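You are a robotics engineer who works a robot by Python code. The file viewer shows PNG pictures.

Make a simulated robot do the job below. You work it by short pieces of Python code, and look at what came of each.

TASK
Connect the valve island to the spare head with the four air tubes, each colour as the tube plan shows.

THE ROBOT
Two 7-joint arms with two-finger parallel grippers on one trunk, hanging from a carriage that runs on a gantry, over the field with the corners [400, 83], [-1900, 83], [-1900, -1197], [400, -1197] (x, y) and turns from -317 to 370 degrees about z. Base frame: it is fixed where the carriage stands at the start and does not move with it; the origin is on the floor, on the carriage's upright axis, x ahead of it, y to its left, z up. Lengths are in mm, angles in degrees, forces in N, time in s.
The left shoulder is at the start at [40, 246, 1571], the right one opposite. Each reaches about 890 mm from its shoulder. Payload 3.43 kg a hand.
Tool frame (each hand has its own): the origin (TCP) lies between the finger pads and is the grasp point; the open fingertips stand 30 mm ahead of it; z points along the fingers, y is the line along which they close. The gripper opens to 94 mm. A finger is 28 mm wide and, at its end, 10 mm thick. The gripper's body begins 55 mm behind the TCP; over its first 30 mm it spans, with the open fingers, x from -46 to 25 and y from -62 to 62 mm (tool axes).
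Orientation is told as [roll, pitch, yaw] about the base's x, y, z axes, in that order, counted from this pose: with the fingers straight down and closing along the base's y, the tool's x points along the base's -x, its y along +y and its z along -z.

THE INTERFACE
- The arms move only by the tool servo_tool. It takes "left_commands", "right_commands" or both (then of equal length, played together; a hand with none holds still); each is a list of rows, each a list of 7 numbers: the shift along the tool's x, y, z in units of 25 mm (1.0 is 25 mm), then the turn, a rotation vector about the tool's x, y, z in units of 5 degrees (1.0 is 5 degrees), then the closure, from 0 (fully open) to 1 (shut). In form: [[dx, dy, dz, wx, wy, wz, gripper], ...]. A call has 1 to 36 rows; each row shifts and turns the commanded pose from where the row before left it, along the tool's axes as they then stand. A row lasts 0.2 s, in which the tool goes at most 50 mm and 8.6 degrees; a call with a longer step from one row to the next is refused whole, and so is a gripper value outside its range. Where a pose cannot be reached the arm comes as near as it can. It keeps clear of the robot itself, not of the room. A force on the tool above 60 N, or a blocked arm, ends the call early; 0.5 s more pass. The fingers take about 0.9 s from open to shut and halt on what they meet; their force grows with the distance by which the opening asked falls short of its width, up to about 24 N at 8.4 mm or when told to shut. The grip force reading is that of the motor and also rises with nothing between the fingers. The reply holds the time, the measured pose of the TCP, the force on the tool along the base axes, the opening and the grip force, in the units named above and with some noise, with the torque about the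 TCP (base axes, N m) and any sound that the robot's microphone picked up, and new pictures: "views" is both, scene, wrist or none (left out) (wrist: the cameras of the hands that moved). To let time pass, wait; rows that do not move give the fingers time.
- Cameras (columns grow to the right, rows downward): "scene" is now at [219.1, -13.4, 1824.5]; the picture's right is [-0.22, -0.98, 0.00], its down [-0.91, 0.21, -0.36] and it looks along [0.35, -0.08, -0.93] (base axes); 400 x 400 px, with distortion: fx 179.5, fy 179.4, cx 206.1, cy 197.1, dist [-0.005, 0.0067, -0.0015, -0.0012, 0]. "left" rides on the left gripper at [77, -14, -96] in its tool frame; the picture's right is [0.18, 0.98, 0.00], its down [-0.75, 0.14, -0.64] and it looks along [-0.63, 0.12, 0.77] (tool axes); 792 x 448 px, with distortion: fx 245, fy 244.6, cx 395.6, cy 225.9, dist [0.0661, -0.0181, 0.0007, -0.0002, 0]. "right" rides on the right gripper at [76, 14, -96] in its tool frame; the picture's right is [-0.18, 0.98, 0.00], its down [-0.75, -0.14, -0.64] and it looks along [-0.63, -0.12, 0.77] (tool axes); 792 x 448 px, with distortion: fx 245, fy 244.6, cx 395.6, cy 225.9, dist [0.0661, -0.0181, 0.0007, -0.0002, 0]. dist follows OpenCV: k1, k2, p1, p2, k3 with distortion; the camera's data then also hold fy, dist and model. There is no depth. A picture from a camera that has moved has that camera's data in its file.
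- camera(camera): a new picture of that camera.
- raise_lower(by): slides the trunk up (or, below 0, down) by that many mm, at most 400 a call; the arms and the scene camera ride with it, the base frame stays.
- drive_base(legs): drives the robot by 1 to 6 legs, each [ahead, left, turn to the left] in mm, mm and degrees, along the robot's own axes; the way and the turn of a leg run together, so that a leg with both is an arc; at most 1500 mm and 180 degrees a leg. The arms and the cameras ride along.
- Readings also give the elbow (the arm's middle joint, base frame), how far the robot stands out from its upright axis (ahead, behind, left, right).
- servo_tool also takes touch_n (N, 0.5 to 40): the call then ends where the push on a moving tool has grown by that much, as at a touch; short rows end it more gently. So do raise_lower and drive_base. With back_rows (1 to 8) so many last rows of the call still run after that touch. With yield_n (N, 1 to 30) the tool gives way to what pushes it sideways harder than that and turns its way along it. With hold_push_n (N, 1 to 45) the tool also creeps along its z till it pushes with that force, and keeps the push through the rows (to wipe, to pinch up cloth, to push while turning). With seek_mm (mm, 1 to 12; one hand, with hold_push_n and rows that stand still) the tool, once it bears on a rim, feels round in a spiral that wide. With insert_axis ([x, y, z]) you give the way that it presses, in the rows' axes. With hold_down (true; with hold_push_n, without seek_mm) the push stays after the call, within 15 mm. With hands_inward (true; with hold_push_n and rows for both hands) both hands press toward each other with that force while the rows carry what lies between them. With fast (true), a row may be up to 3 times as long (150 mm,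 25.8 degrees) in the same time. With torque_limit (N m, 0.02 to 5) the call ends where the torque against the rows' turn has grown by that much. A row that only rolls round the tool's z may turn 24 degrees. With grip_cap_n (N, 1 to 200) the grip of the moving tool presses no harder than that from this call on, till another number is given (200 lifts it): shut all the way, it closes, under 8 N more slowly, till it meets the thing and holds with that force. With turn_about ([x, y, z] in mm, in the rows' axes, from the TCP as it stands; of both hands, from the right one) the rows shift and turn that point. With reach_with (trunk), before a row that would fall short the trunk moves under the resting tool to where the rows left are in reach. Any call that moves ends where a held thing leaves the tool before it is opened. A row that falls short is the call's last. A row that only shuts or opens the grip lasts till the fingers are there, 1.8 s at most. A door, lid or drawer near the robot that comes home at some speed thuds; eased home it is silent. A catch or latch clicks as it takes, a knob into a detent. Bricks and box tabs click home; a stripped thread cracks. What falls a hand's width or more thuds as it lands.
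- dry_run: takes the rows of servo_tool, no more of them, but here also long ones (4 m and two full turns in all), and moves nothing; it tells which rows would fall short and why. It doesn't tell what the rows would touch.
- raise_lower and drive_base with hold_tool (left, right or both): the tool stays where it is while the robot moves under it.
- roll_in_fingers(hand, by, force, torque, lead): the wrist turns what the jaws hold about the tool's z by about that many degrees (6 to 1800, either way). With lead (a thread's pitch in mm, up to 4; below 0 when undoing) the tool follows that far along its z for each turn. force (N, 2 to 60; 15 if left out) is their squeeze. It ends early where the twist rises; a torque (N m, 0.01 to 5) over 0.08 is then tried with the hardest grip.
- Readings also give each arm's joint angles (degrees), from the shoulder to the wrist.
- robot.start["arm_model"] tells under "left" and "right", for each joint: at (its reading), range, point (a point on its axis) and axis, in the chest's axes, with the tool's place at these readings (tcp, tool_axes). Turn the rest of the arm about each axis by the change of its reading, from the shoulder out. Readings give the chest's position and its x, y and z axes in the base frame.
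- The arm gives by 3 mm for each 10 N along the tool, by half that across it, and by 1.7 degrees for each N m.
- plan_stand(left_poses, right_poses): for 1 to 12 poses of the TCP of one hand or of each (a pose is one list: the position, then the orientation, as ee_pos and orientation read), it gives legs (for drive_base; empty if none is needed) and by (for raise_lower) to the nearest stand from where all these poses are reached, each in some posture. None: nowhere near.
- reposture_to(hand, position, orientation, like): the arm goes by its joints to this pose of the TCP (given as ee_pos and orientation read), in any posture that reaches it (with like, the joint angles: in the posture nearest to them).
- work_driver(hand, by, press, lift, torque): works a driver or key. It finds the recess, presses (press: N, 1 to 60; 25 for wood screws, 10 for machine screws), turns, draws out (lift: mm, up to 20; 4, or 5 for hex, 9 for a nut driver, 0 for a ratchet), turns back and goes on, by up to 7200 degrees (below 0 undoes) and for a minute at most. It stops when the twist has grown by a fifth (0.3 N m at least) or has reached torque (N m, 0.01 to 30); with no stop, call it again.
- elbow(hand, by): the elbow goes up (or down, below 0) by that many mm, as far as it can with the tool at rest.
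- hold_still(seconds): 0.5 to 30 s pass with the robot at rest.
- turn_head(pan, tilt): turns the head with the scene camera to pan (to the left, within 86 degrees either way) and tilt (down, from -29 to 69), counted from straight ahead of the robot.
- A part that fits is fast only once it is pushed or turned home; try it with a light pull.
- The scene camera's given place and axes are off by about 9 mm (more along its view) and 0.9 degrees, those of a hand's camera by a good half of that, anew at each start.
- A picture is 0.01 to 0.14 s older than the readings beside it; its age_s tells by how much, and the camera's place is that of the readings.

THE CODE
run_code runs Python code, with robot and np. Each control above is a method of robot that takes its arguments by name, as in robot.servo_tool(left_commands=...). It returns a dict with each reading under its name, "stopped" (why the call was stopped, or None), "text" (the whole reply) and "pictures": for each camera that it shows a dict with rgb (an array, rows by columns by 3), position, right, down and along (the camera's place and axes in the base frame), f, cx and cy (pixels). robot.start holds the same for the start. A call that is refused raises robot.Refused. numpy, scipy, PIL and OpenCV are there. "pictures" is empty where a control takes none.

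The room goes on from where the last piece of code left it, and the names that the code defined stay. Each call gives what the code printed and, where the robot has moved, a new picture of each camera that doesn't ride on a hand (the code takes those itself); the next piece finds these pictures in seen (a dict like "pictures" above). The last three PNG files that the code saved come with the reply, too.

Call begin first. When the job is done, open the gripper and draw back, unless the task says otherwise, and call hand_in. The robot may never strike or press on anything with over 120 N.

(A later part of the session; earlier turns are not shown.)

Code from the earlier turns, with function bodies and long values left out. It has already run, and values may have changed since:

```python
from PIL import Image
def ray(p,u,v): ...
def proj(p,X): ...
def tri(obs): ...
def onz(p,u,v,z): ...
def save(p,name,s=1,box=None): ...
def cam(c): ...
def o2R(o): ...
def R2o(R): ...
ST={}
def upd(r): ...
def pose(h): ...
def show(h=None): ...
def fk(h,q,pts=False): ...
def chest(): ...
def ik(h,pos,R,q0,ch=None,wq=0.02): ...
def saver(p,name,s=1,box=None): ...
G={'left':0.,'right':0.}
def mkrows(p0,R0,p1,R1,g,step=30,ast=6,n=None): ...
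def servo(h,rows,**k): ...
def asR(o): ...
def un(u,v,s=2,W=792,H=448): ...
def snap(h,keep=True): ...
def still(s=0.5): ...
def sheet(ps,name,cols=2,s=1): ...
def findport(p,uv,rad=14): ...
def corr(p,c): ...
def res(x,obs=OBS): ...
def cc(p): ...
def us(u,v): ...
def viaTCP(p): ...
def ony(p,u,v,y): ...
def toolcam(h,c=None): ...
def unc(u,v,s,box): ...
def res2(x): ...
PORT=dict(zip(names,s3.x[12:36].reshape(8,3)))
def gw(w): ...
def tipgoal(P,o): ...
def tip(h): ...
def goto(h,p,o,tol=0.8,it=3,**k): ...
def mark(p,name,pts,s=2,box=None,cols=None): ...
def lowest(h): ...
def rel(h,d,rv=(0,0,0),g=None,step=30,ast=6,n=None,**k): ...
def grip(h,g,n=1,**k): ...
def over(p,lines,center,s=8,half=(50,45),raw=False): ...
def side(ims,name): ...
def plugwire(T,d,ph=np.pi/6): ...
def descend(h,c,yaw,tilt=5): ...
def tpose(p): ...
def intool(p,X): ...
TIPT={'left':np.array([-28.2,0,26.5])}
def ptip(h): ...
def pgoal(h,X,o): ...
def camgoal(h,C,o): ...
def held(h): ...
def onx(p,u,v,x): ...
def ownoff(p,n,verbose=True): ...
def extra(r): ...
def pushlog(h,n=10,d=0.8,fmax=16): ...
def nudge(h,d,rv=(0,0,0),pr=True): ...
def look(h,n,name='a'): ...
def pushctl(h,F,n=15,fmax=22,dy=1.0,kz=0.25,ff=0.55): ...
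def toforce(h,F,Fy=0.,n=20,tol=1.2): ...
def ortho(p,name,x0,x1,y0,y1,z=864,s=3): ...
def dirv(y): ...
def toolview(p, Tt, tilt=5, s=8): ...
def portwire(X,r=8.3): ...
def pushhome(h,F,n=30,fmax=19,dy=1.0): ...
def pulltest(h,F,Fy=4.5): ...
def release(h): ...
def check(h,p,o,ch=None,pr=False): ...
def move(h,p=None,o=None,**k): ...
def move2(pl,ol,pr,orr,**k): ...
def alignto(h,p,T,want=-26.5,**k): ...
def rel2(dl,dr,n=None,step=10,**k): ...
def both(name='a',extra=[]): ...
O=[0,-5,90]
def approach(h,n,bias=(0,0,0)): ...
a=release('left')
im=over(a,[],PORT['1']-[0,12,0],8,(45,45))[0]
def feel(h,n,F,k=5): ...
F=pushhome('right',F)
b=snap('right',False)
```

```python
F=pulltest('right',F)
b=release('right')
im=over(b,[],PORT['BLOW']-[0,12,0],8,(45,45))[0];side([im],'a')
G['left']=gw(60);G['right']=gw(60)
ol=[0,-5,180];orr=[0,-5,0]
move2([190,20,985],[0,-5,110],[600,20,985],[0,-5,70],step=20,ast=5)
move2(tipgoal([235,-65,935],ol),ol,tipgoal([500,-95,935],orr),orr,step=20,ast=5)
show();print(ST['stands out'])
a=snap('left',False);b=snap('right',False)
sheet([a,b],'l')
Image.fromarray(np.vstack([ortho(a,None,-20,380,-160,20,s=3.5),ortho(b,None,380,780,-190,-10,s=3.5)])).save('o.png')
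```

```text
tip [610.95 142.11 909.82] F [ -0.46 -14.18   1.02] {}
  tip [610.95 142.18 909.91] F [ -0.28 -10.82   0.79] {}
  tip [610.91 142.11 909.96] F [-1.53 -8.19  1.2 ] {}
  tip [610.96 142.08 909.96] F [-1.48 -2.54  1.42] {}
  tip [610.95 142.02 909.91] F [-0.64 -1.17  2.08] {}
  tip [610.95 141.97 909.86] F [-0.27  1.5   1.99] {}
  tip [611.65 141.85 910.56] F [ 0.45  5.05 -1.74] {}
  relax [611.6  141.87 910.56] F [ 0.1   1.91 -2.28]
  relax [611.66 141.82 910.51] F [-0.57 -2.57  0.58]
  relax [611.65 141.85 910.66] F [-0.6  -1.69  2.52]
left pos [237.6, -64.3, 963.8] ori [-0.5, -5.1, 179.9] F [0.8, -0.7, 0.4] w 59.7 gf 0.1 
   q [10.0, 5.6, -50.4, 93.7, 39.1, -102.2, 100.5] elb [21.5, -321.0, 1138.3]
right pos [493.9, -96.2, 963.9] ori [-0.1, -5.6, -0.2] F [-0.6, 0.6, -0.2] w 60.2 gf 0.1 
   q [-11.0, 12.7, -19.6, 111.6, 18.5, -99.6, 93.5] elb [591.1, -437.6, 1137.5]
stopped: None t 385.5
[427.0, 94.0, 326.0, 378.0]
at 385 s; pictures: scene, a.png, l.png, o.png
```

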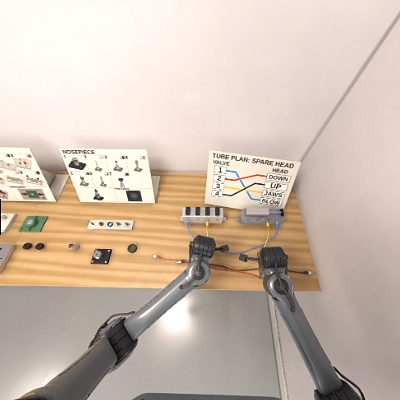

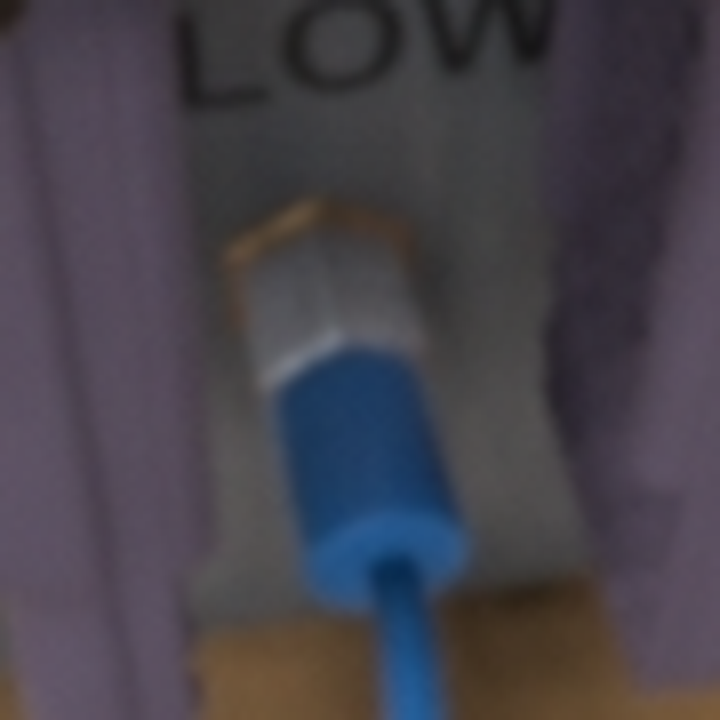

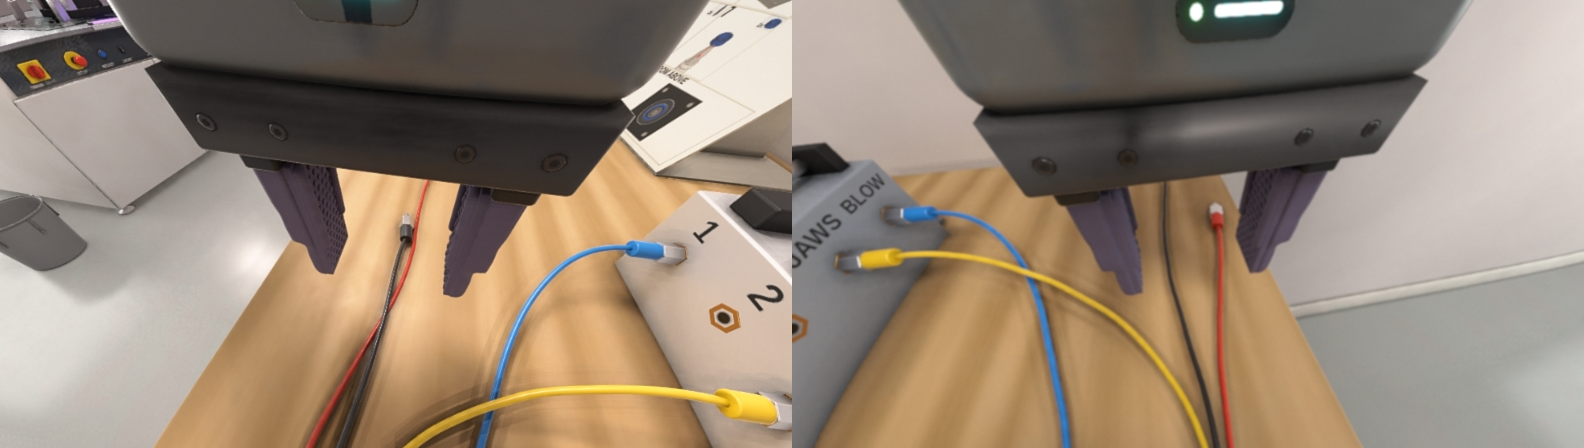

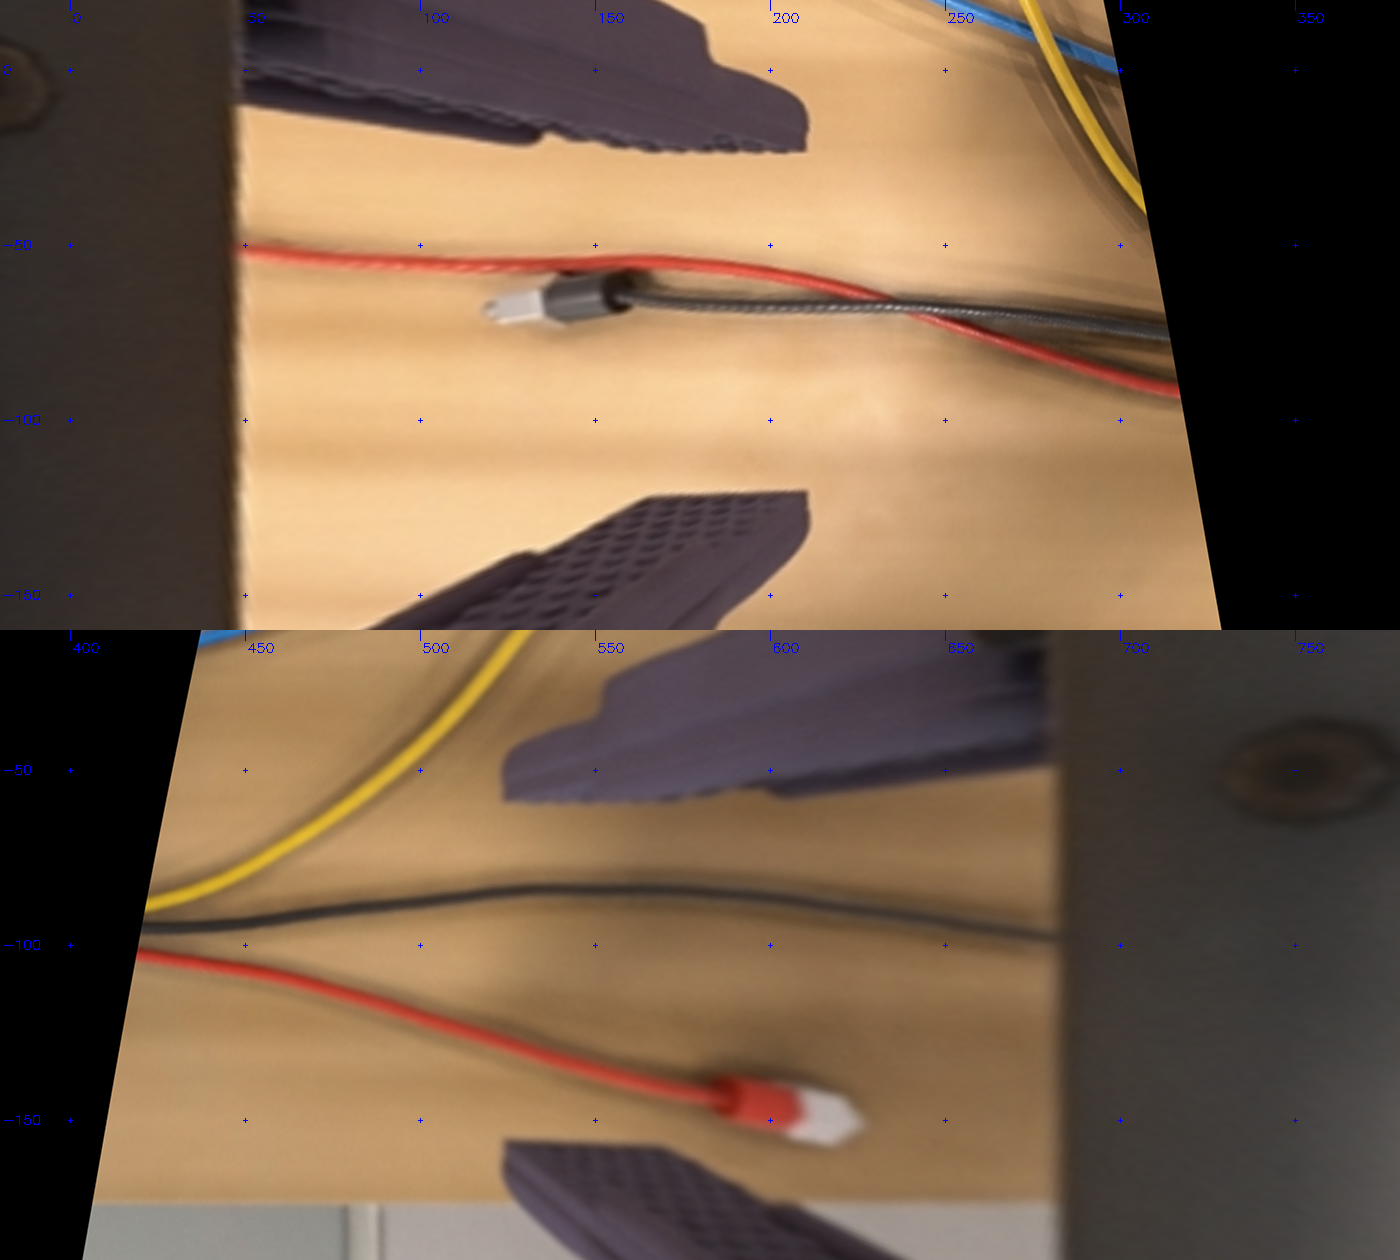

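```python
G['left']=gw(26)
ol=[0,-5,186]
move('left',tipgoal([95,-84,895],ol),ol,step=20)
descend('left',[95,-84],186)
p=tip('left');rel('left',[0,-59-p[1],0],step=4,touch_n=3)
rel('left',[0,-12,0],step=4)
a=snap('left',False);ortho(a,'a',40,210,-110,-20,z=867,s=6);show('left')
```

```text
STOPPED stopped in row 10 (left hand): the force on the tool changed by as much as was asked; the commanded pose now lies on the row's line, as far along as the tool got
tip [ 95.25 -85.45 861.8 ] lowest 860.6537392746384 [-0.2, 0.1, 0.5]
left pos [96.7, -68.5, 891.4] ori [0.0, -4.7, -174.1] F [-1.0, 0.1, 1.5] w 25.6 gf 0.1 
   q [-4.0, 5.3, -24.9, 92.4, 38.6, -88.6, 82.5] elb [11.9, -399.4, 1130.5]
stopped: None t 395.6
at 396 s; pictures: scene, a.png
```

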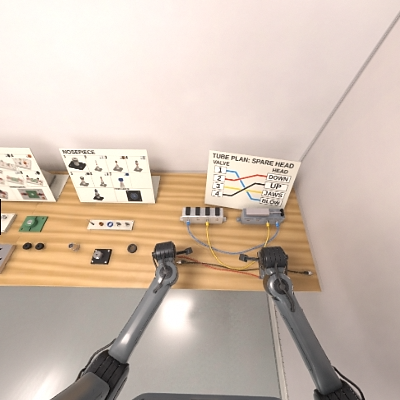

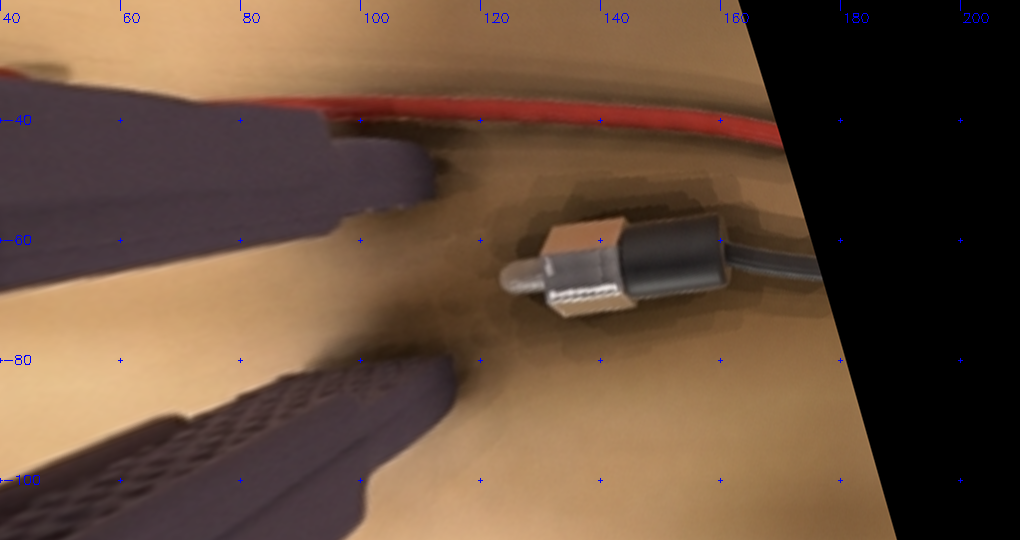

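```python
alignto('left',a,[123.3,-66,867],want=-27.2,step=5,touch_n=3)
TIPT['left']=np.array([-26.5,0,26.5])
a=snap('left',False);side([toolview(a,TIPT['left']),toolview(a,TIPT['left'])*0+over(a,[],tpose(a)[0]+tpose(a)[1]@[-12,0,25],8,(45,45))[0]],'a');show('left')
```

```text
tip in tool [26.88  0.12 21.98] move [53.65  5.32  0.  ]
STOPPED stopped in row 10 (left hand): the force on the tool changed by as much as was asked; the commanded pose now lies on the row's line, as far along as the tool got
left pos [135.1, -65.3, 891.3] ori [0.0, -4.7, -174.1] F [-0.3, 1.1, 0.3] w 25.8 gf 0.1 
   q [-1.2, 4.3, -30.7, 89.7, 40.7, -89.0, 86.1] elb [19.8, -383.5, 1129.7]
stopped: stopped in row 10 (left hand): the force on the tool changed by as much as was asked; the commanded pose now lies on the row's line, as far along as the tool got t 398.1
at 398 s; pictures: scene, a.png
```

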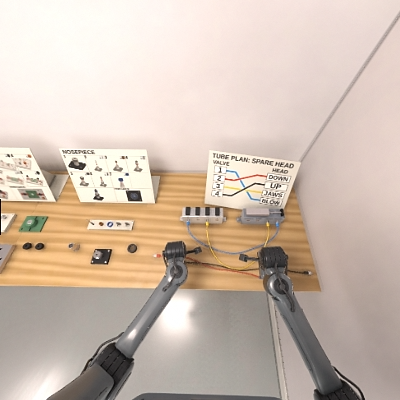

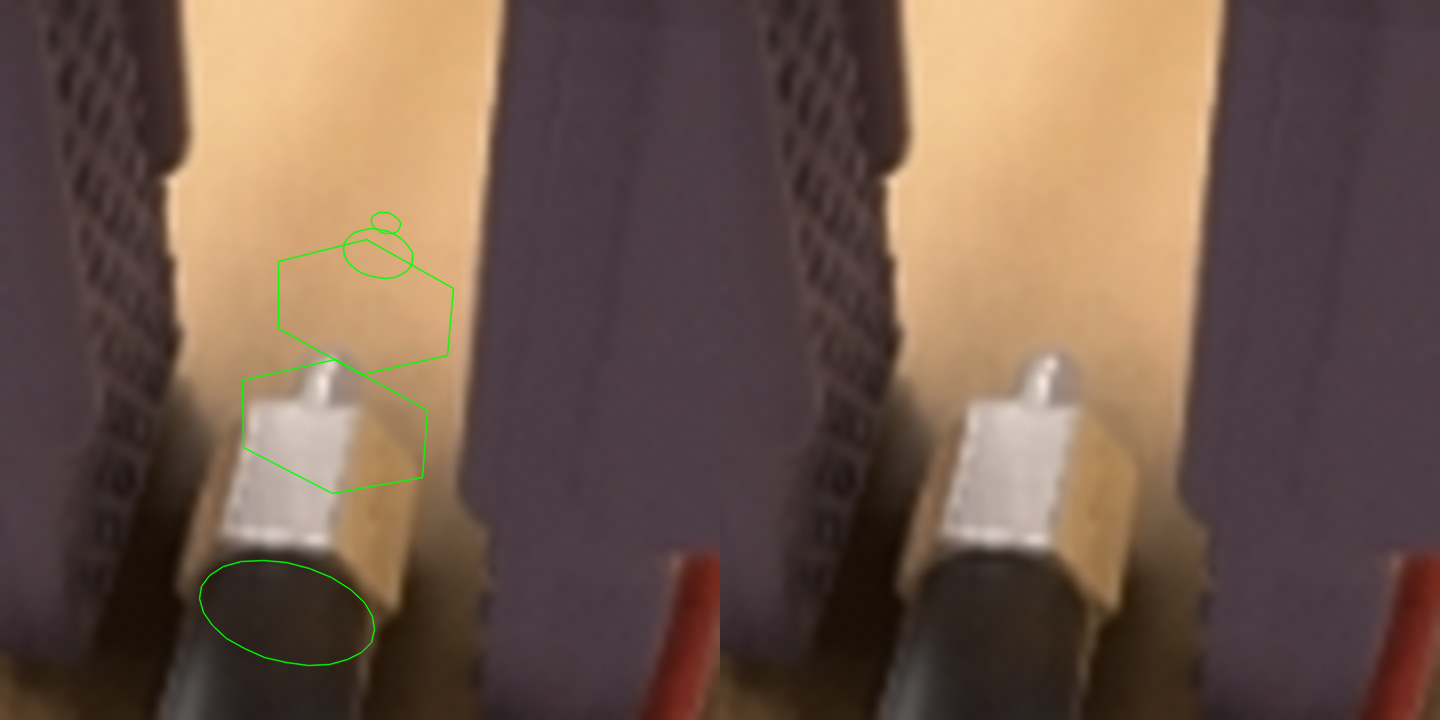

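```python
rel('left',[0,0,1.5])
rel('left',[15,1.0,0],step=4,touch_n=4)
r=rel('left',[0,0,-5],step=0.8,touch_n=2);rel('left',[0,0,0.6])
a=snap('left',False);side([toolview(a,TIPT['left'])],'a');show('left')
```

```text
STOPPED stopped in row 3 (left hand): the force on the tool changed by as much as was asked; the commanded pose now lies on the row's line, as far along as the tool got
left pos [150.1, -63.5, 894.1] ori [0.0, -4.7, -174.1] F [-0.6, 0.5, -0.3] w 25.8 gf 0.1 
   q [0.1, 3.9, -33.1, 88.7, 41.5, -89.5, 87.6] elb [26.6, -376.8, 1130.1]
stopped: None t 401.8
at 402 s; pictures: scene, a.png
```

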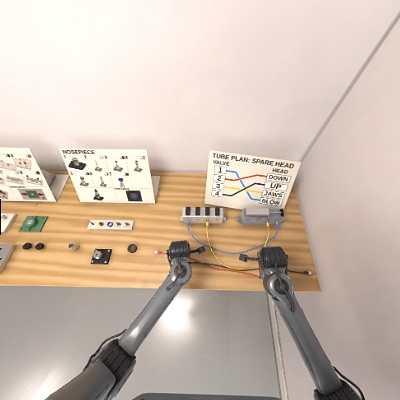

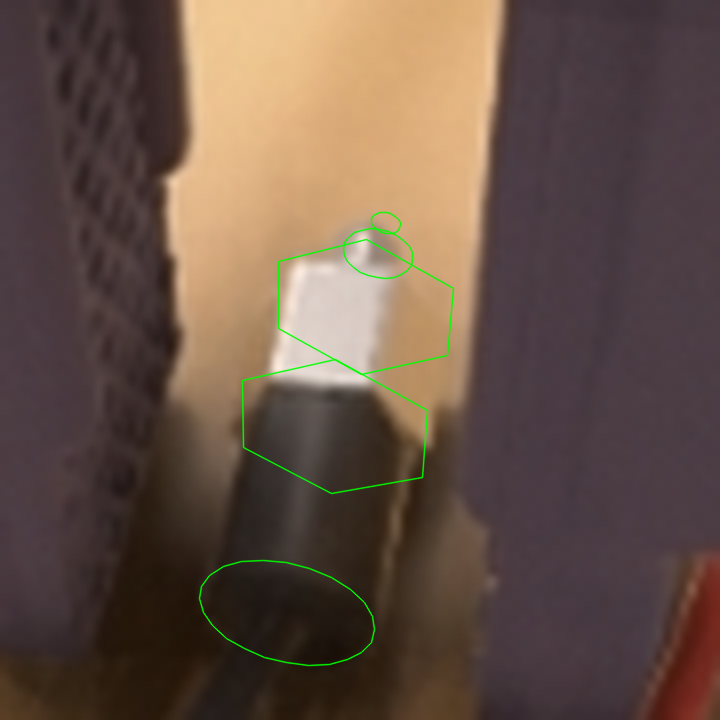

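```python
print(tpose(a)[0]);saver(a,'a',6,(280,60,480,260))
```

```text
[151.83 -63.22 893.79]
at 402 s; pictures: a.png
```

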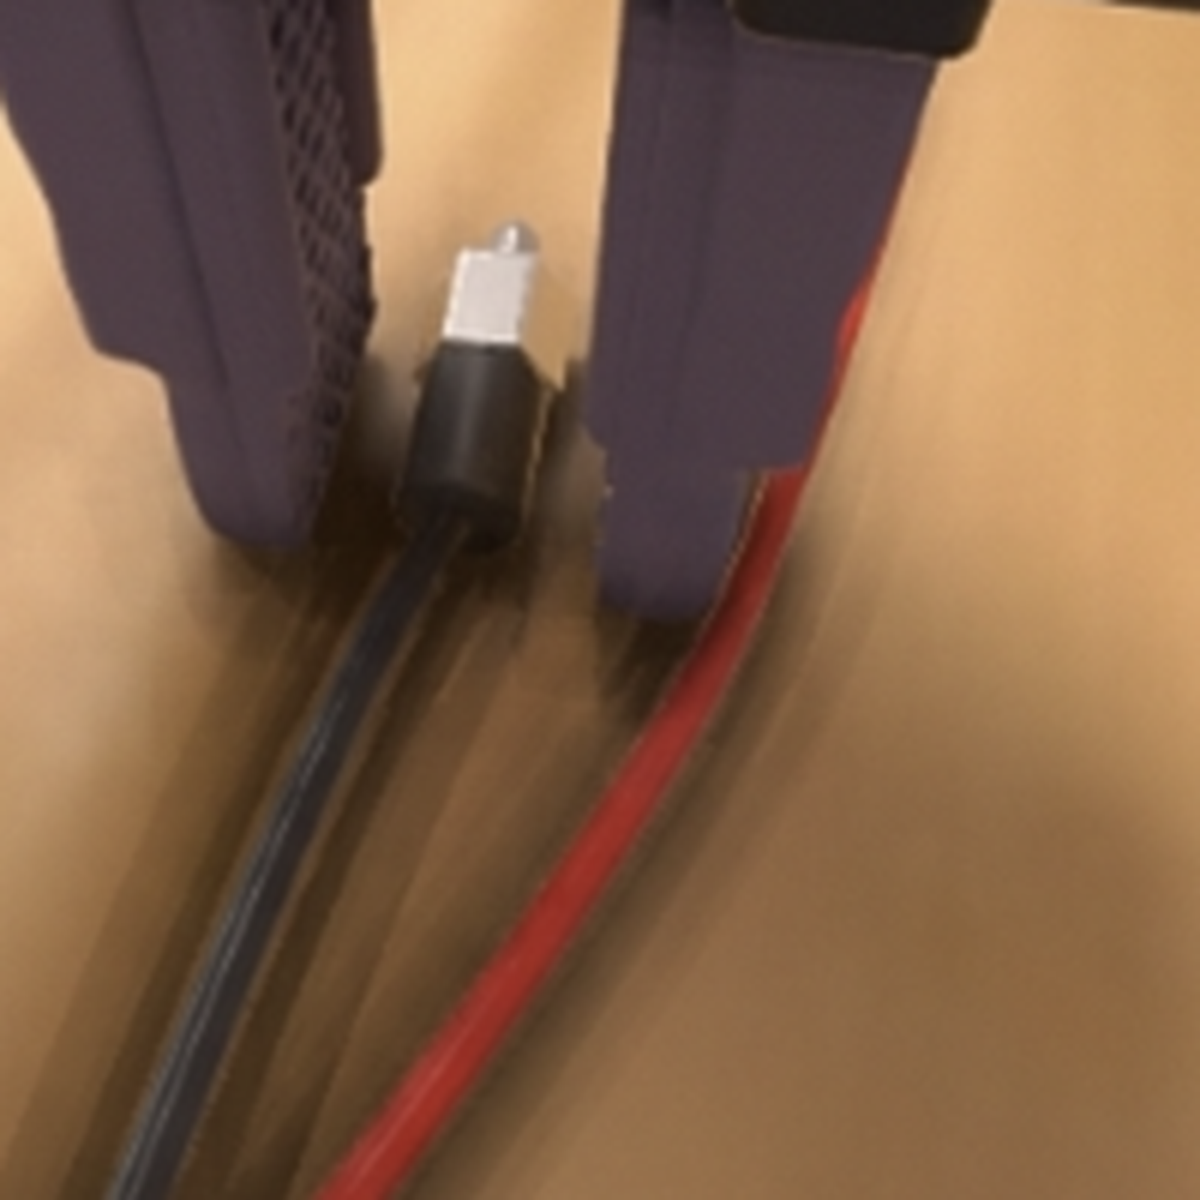

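```python
rel('left',[0,-0.8,0.5])
grip('left',gw(19.5),2)
r=rel('left',[0,0,-7],step=0.8,touch_n=2.5);print(lowest('left'));rel('left',[0,0,0.6])
a=snap('left',False);side([toolview(a,TIPT['left'])],'a');show('left');print(tpose(a)[0])
```

```text
STOPPED stopped in row 7 (left hand): the force on the tool changed by as much as was asked; the commanded pose now lies on the row's line, as far along as the tool got
859.8537392746383
left pos [150.4, -66.1, 890.9] ori [0.0, -4.7, -174.1] F [-0.9, -0.6, 0.1] w 19.7 gf 0.1 
   q [-0.3, 3.8, -33.0, 88.6, 41.5, -89.1, 87.5] elb [27.1, -379.1, 1130.2]
stopped: None t 407.8
[151.69 -65.14 891.12]
at 408 s; pictures: scene, a.png
```

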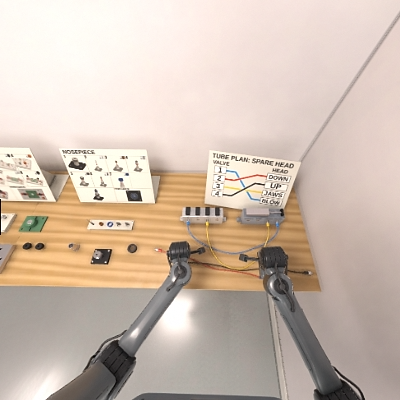

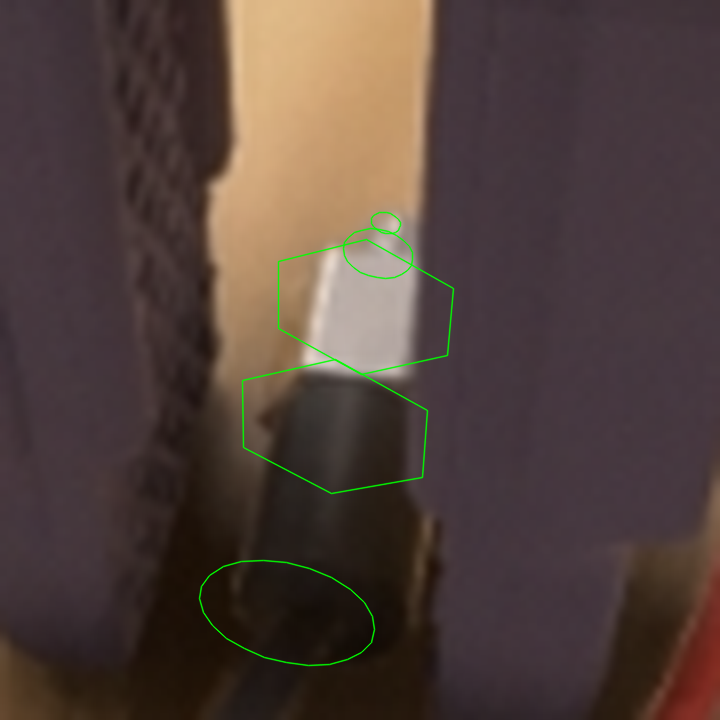

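```python
rel('left',[0.4,1.3,0.2])
grip('left',1,2);show('left')
rel('left',[0,0,25],step=6)
rel('left',[-45,-10,0],step=6,touch_n=4)
orr=[0,-5,-6]
move('right',tipgoal([672,-100,910],orr),orr,g=gw(32),step=20);show();print(ST['stands out'])
a=snap('left',False);b=snap('right',False)
side([toolview(a,TIPT['left'])],'a');ortho(b,'b',620,760,-150,-60,z=867,s=7);
```

```text
left pos [151.6, -64.8, 890.8] ori [0.0, -4.7, -174.1] F [-0.1, 0.0, -0.5] w 13.8 gf 23.9 
   q [0.0, 3.6, -32.8, 88.3, 41.4, -89.1, 87.4] elb [28.2, -376.9, 1130.6]
stopped: None t 409.3
!! off target right [ 2.6  -2.57  1.11] 0.5385162450212404
left pos [105.3, -75.1, 916.1] ori [0.0, -4.7, -174.1] F [0.5, -0.3, -1.2] w 13.8 gf 24.0 
   q [-3.2, 9.0, -30.2, 97.1, 42.4, -93.5, 84.2] elb [-4.0, -395.8, 1133.1]
right pos [672.0, -102.3, 941.0] ori [0.0, -4.5, -5.8] F [-0.3, 0.4, 0.3] w 31.9 gf 0.1 
   q [-12.0, 2.9, 14.5, 105.2, 16.5, -93.9, 65.7] elb [548.7, -443.1, 1134.4]
stopped: None t 415.2
[419.0, 94.0, 354.0, 436.0]
at 415 s; pictures: scene, a.png, b.png
```

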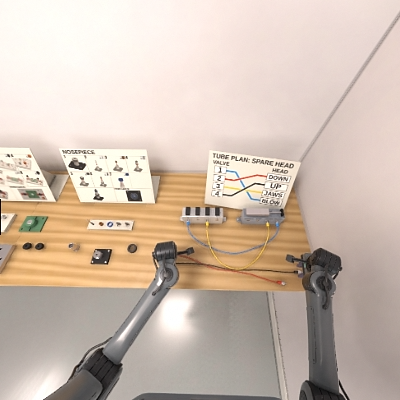

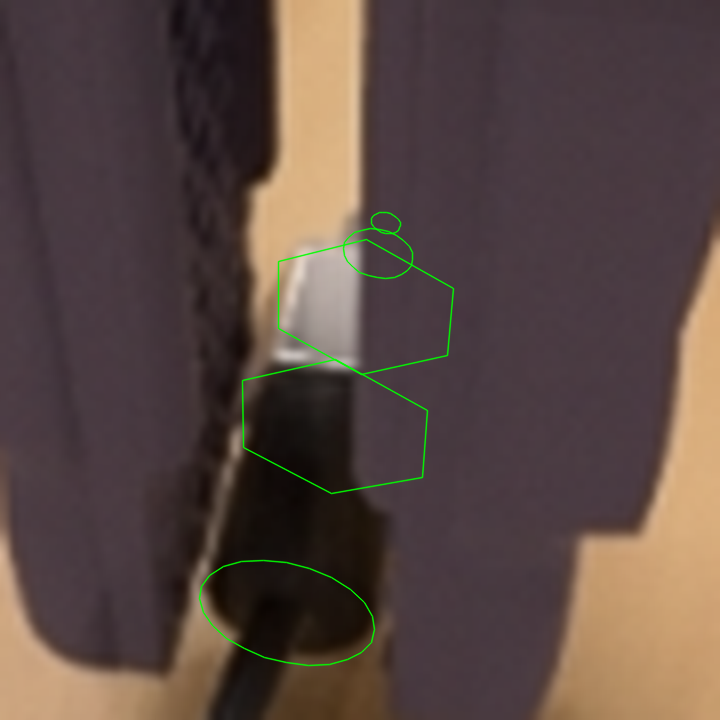

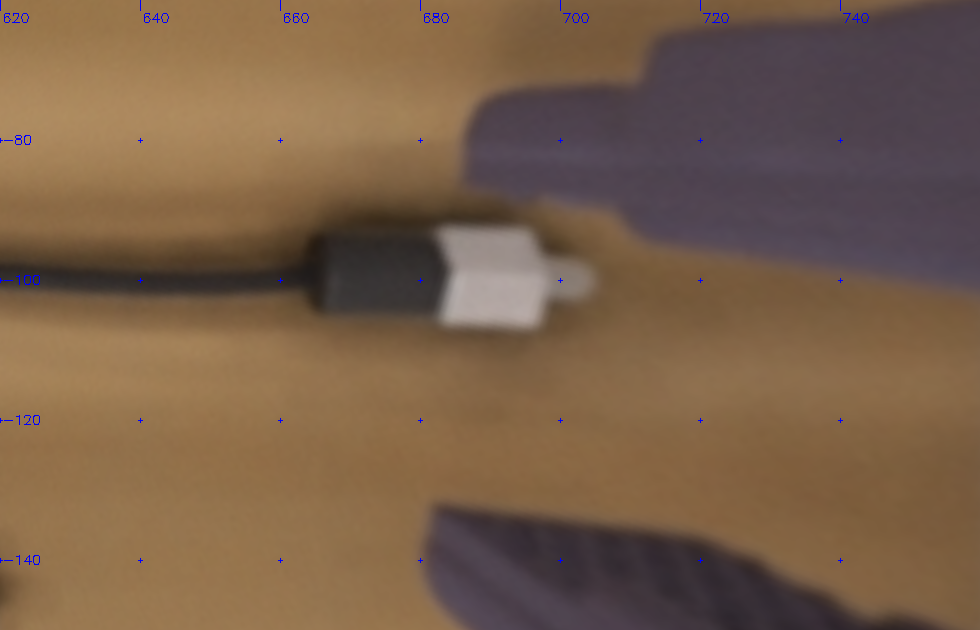

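```python
descend('right',[704.5-27.5,-99.5],-1)
b=snap('right',False)
side([toolview(b,TIPT['right'])],'a');show('right')
sc=cam('scene');save(sc,'s',7,(150,210,320,300))
```

```text
!! off target right [-2.09  2.05 -2.31] 0.31151556068832637
STOPPED stopped in row 10 (right hand): the force on the tool changed by as much as was asked; the commanded pose now lies on the row's line, as far along as the tool got
tip [678.06 -99.42 861.92] lowest 860.6379604419003 [-0.3, 1.4, 1.3]
right pos [675.5, -99.2, 891.8] ori [-0.1, -5.1, -1.4] F [-1.2, 0.4, 1.3] w 31.7 gf 0.1 
   q [-10.5, 1.0, 16.3, 96.5, 14.0, -85.3, 61.4] elb [539.0, -436.5, 1131.7]
stopped: None t 420.1
at 420 s; pictures: scene, a.png, s.png
```

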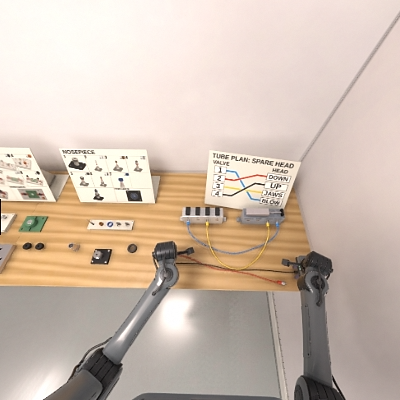

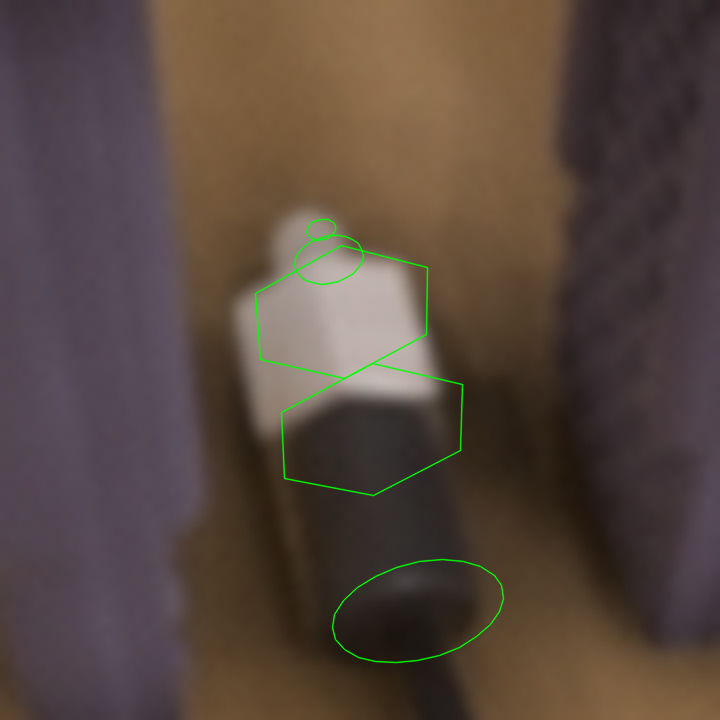

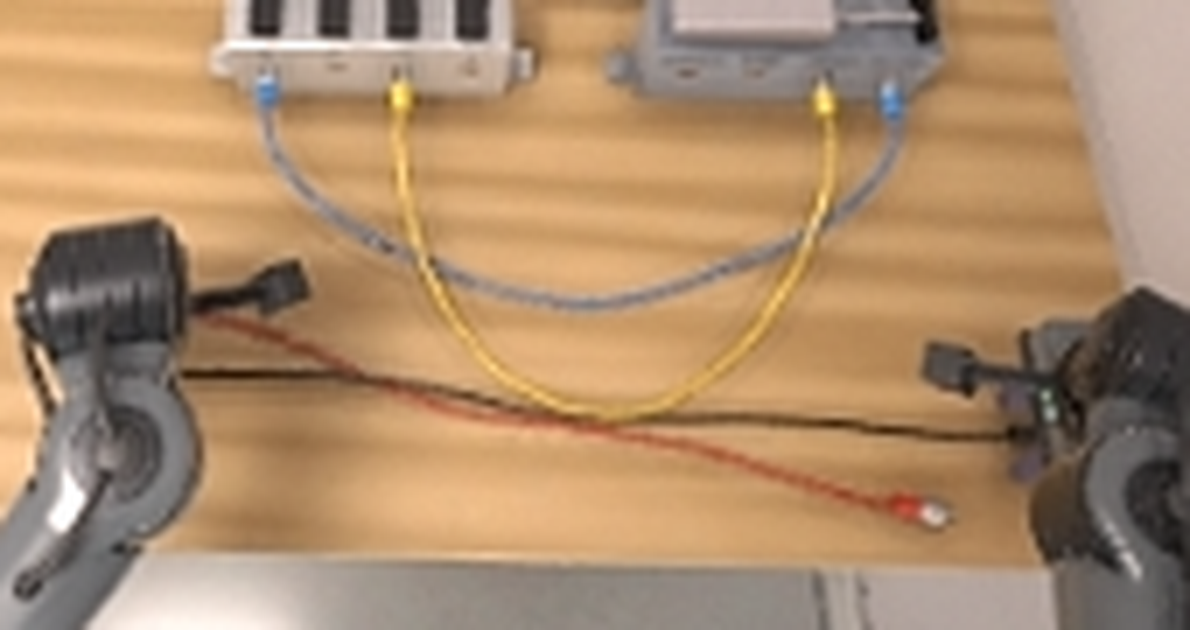

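```python
rel('right',[-0.8,1.2,0.2])
grip('right',1,2);show('right')
TIPT['left']=np.array([-27.,0,26.3])
rel2([3,-12,25],[-3,-12,25],step=6)
r=upd(robot.raise_lower(by=60));show()
a,b=both()
sc=cam('scene');save(sc,'s',7,(150,200,320,290))
```

```text
right pos [674.7, -99.2, 891.6] ori [-0.1, -5.5, -1.3] F [0.0, -0.1, 0.6] w 13.7 gf 24.2 
   q [-10.7, 1.6, 15.3, 96.5, 14.5, -85.2, 62.1] elb [542.5, -438.7, 1132.4]
stopped: None t 421.8
left pos [108.5, -84.6, 997.6] ori [0.0, -4.7, -174.1] F [-0.4, 0.7, 0.2] w 13.8 gf 24.2 
   q [-3.0, 13.0, -34.2, 102.5, 43.7, -97.9, 87.4] elb [-28.4, -392.9, 1194.7]
right pos [672.3, -112.1, 975.9] ori [-0.1, -5.5, -1.3] F [-0.1, -0.2, 0.8] w 13.7 gf 24.4 
   q [-13.4, 2.0, 14.5, 102.7, 16.0, -89.0, 61.7] elb [542.9, -452.3, 1193.4]
stopped: None t 424.5
at 425 s; pictures: scene, a.png, s.png
```

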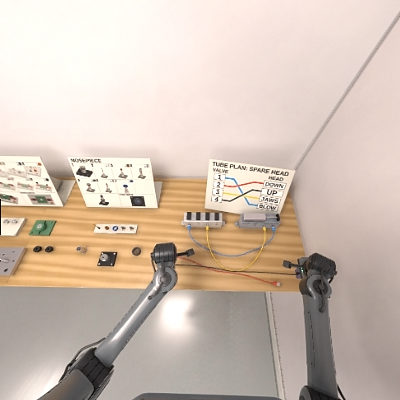

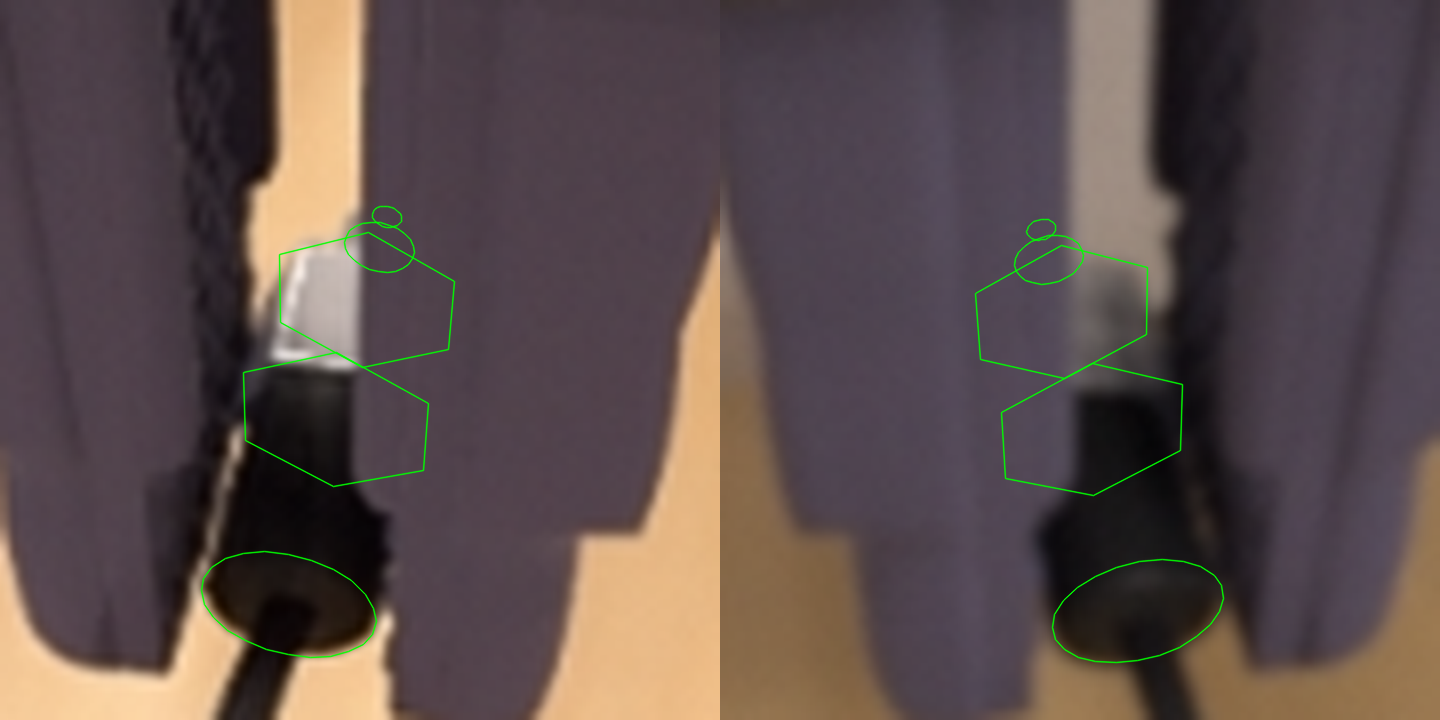

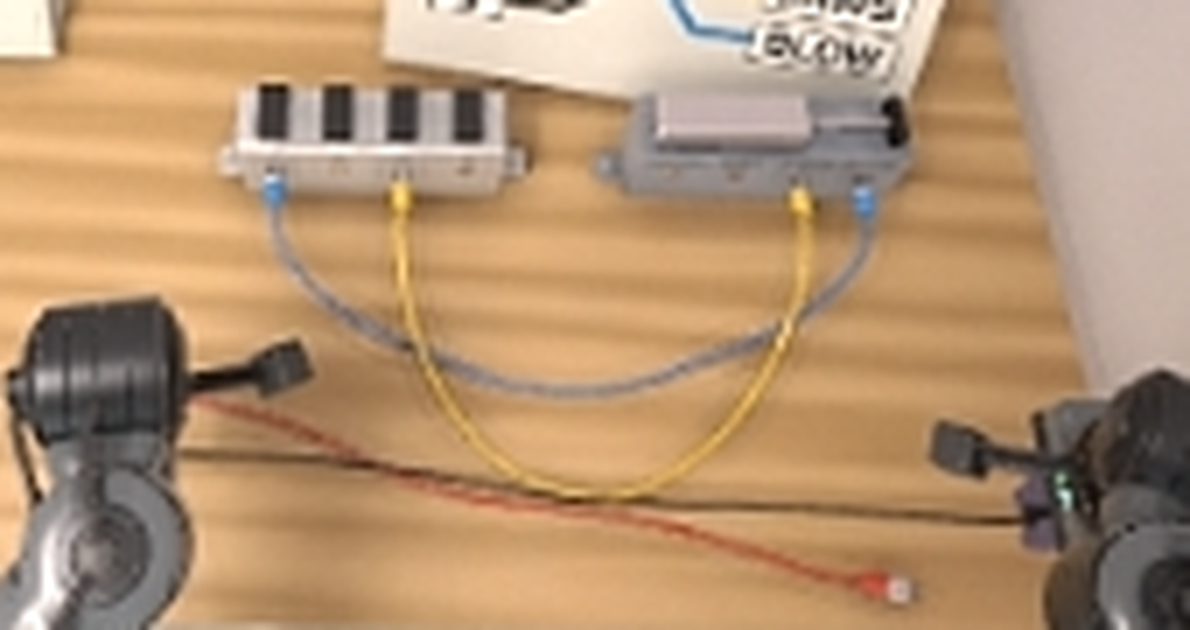

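```python
rel2([3,-35,-10],[-3,-30,10],step=8)
still()
sc=cam('scene');save(sc,'s',7,(150,200,320,290));show()
```

```text
left pos [112.2, -119.8, 988.0] ori [0.0, -4.7, -174.1] F [1.0, 0.3, 0.2] w 13.8 gf 23.3 
   q [-7.4, 14.9, -36.4, 105.7, 45.2, -95.7, 89.0] elb [-33.6, -420.7, 1195.7]
right pos [668.2, -141.6, 986.2] ori [-0.1, -5.5, -1.3] F [0.0, -0.3, -0.7] w 13.7 gf 24.3 
   q [-18.5, 0.7, 15.4, 108.6, 16.3, -89.8, 60.7] elb [539.8, -484.7, 1197.9]
stopped: None t 427.1
at 427 s; pictures: scene, s.png
```

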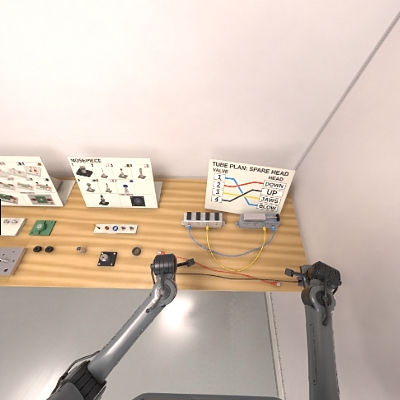

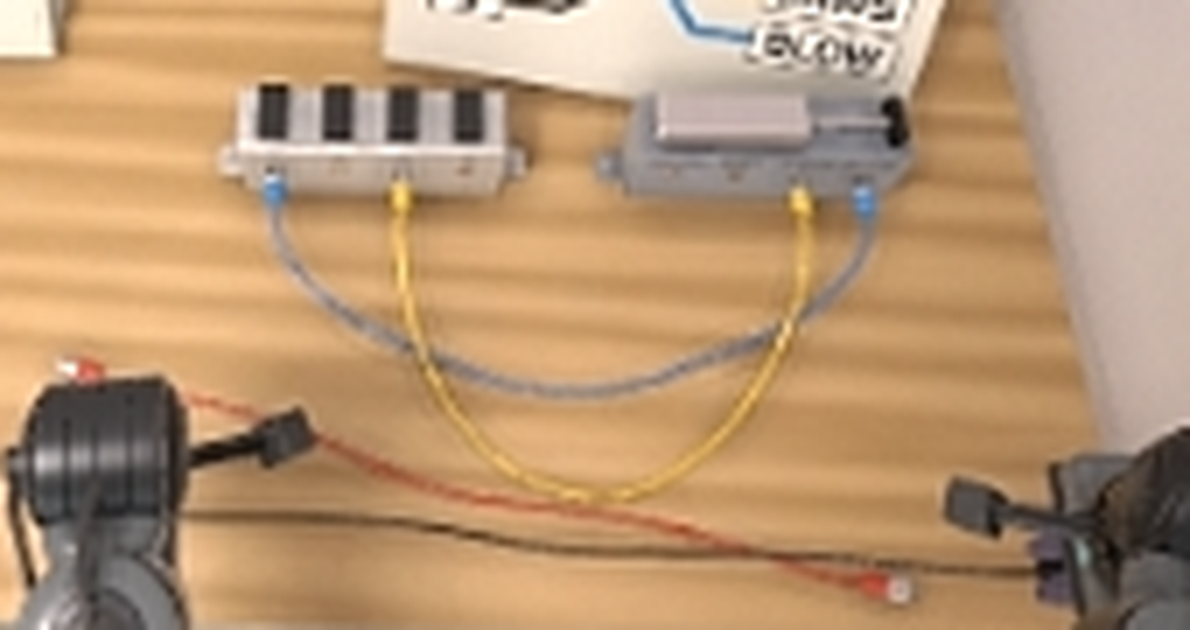

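```python
move2([140,-45,990],[0,-5,165],[665,-45,990],[0,-5,15],step=12,ast=4)
move2(pgoal('left',[311.5,95,969],O),O,pgoal('right',[515.5,95,969],O),O,step=10,ast=3.5)
show();print(ST['stands out'])
sc=cam('scene');save(sc,'b',7,(150,200,320,300))
r=upd(robot.raise_lower(by=-60));still();show()
a,b=both();ownoff(a,'4');ownoff(b,'UP')
sc=cam('scene');save(sc,'s',7,(150,200,320,300))
```

```text
left pos [310.5, 65.8, 989.2] ori [0.1, -4.9, 89.9] F [-0.2, 0.3, -0.4] w 13.8 gf 24.1 
   q [23.1, -11.4, -31.6, 60.1, -1.2, -81.6, 34.6] elb [117.5, -251.3, 1235.6]
right pos [516.6, 65.6, 990.8] ori [0.1, -4.8, 90.0] F [-0.7, -0.8, -1.1] w 13.7 gf 23.5 
   q [10.9, 1.2, 1.3, 80.4, -18.7, -86.4, 17.2] elb [529.4, -304.7, 1200.8]
stopped: None t 434.4
[553.0, 94.0, 314.0, 310.0]
left pos [308.7, 66.3, 929.5] ori [0.1, -4.9, 90.0] F [-0.2, 0.6, 0.3] w 13.8 gf 23.9 
   q [23.2, -11.3, -31.7, 60.1, -1.9, -81.5, 35.3] elb [114.2, -248.8, 1179.9]
right pos [517.6, 65.6, 931.1] ori [0.1, -4.8, 89.9] F [-0.1, -0.5, 0.1] w 13.7 gf 24.4 
   q [11.1, 1.4, 1.6, 80.2, -21.0, -86.4, 19.2] elb [536.6, -310.3, 1145.2]
stopped: None t 436.2
  port 2 [214.31 133.   911.1 ] -> target-tip [ 1.13 36.98  3.99]
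  port DOWN [467.22 133.   909.21] -> target-tip [-1.85 38.42  2.32]
at 436 s; pictures: scene, b.png, a.png, s.png
```

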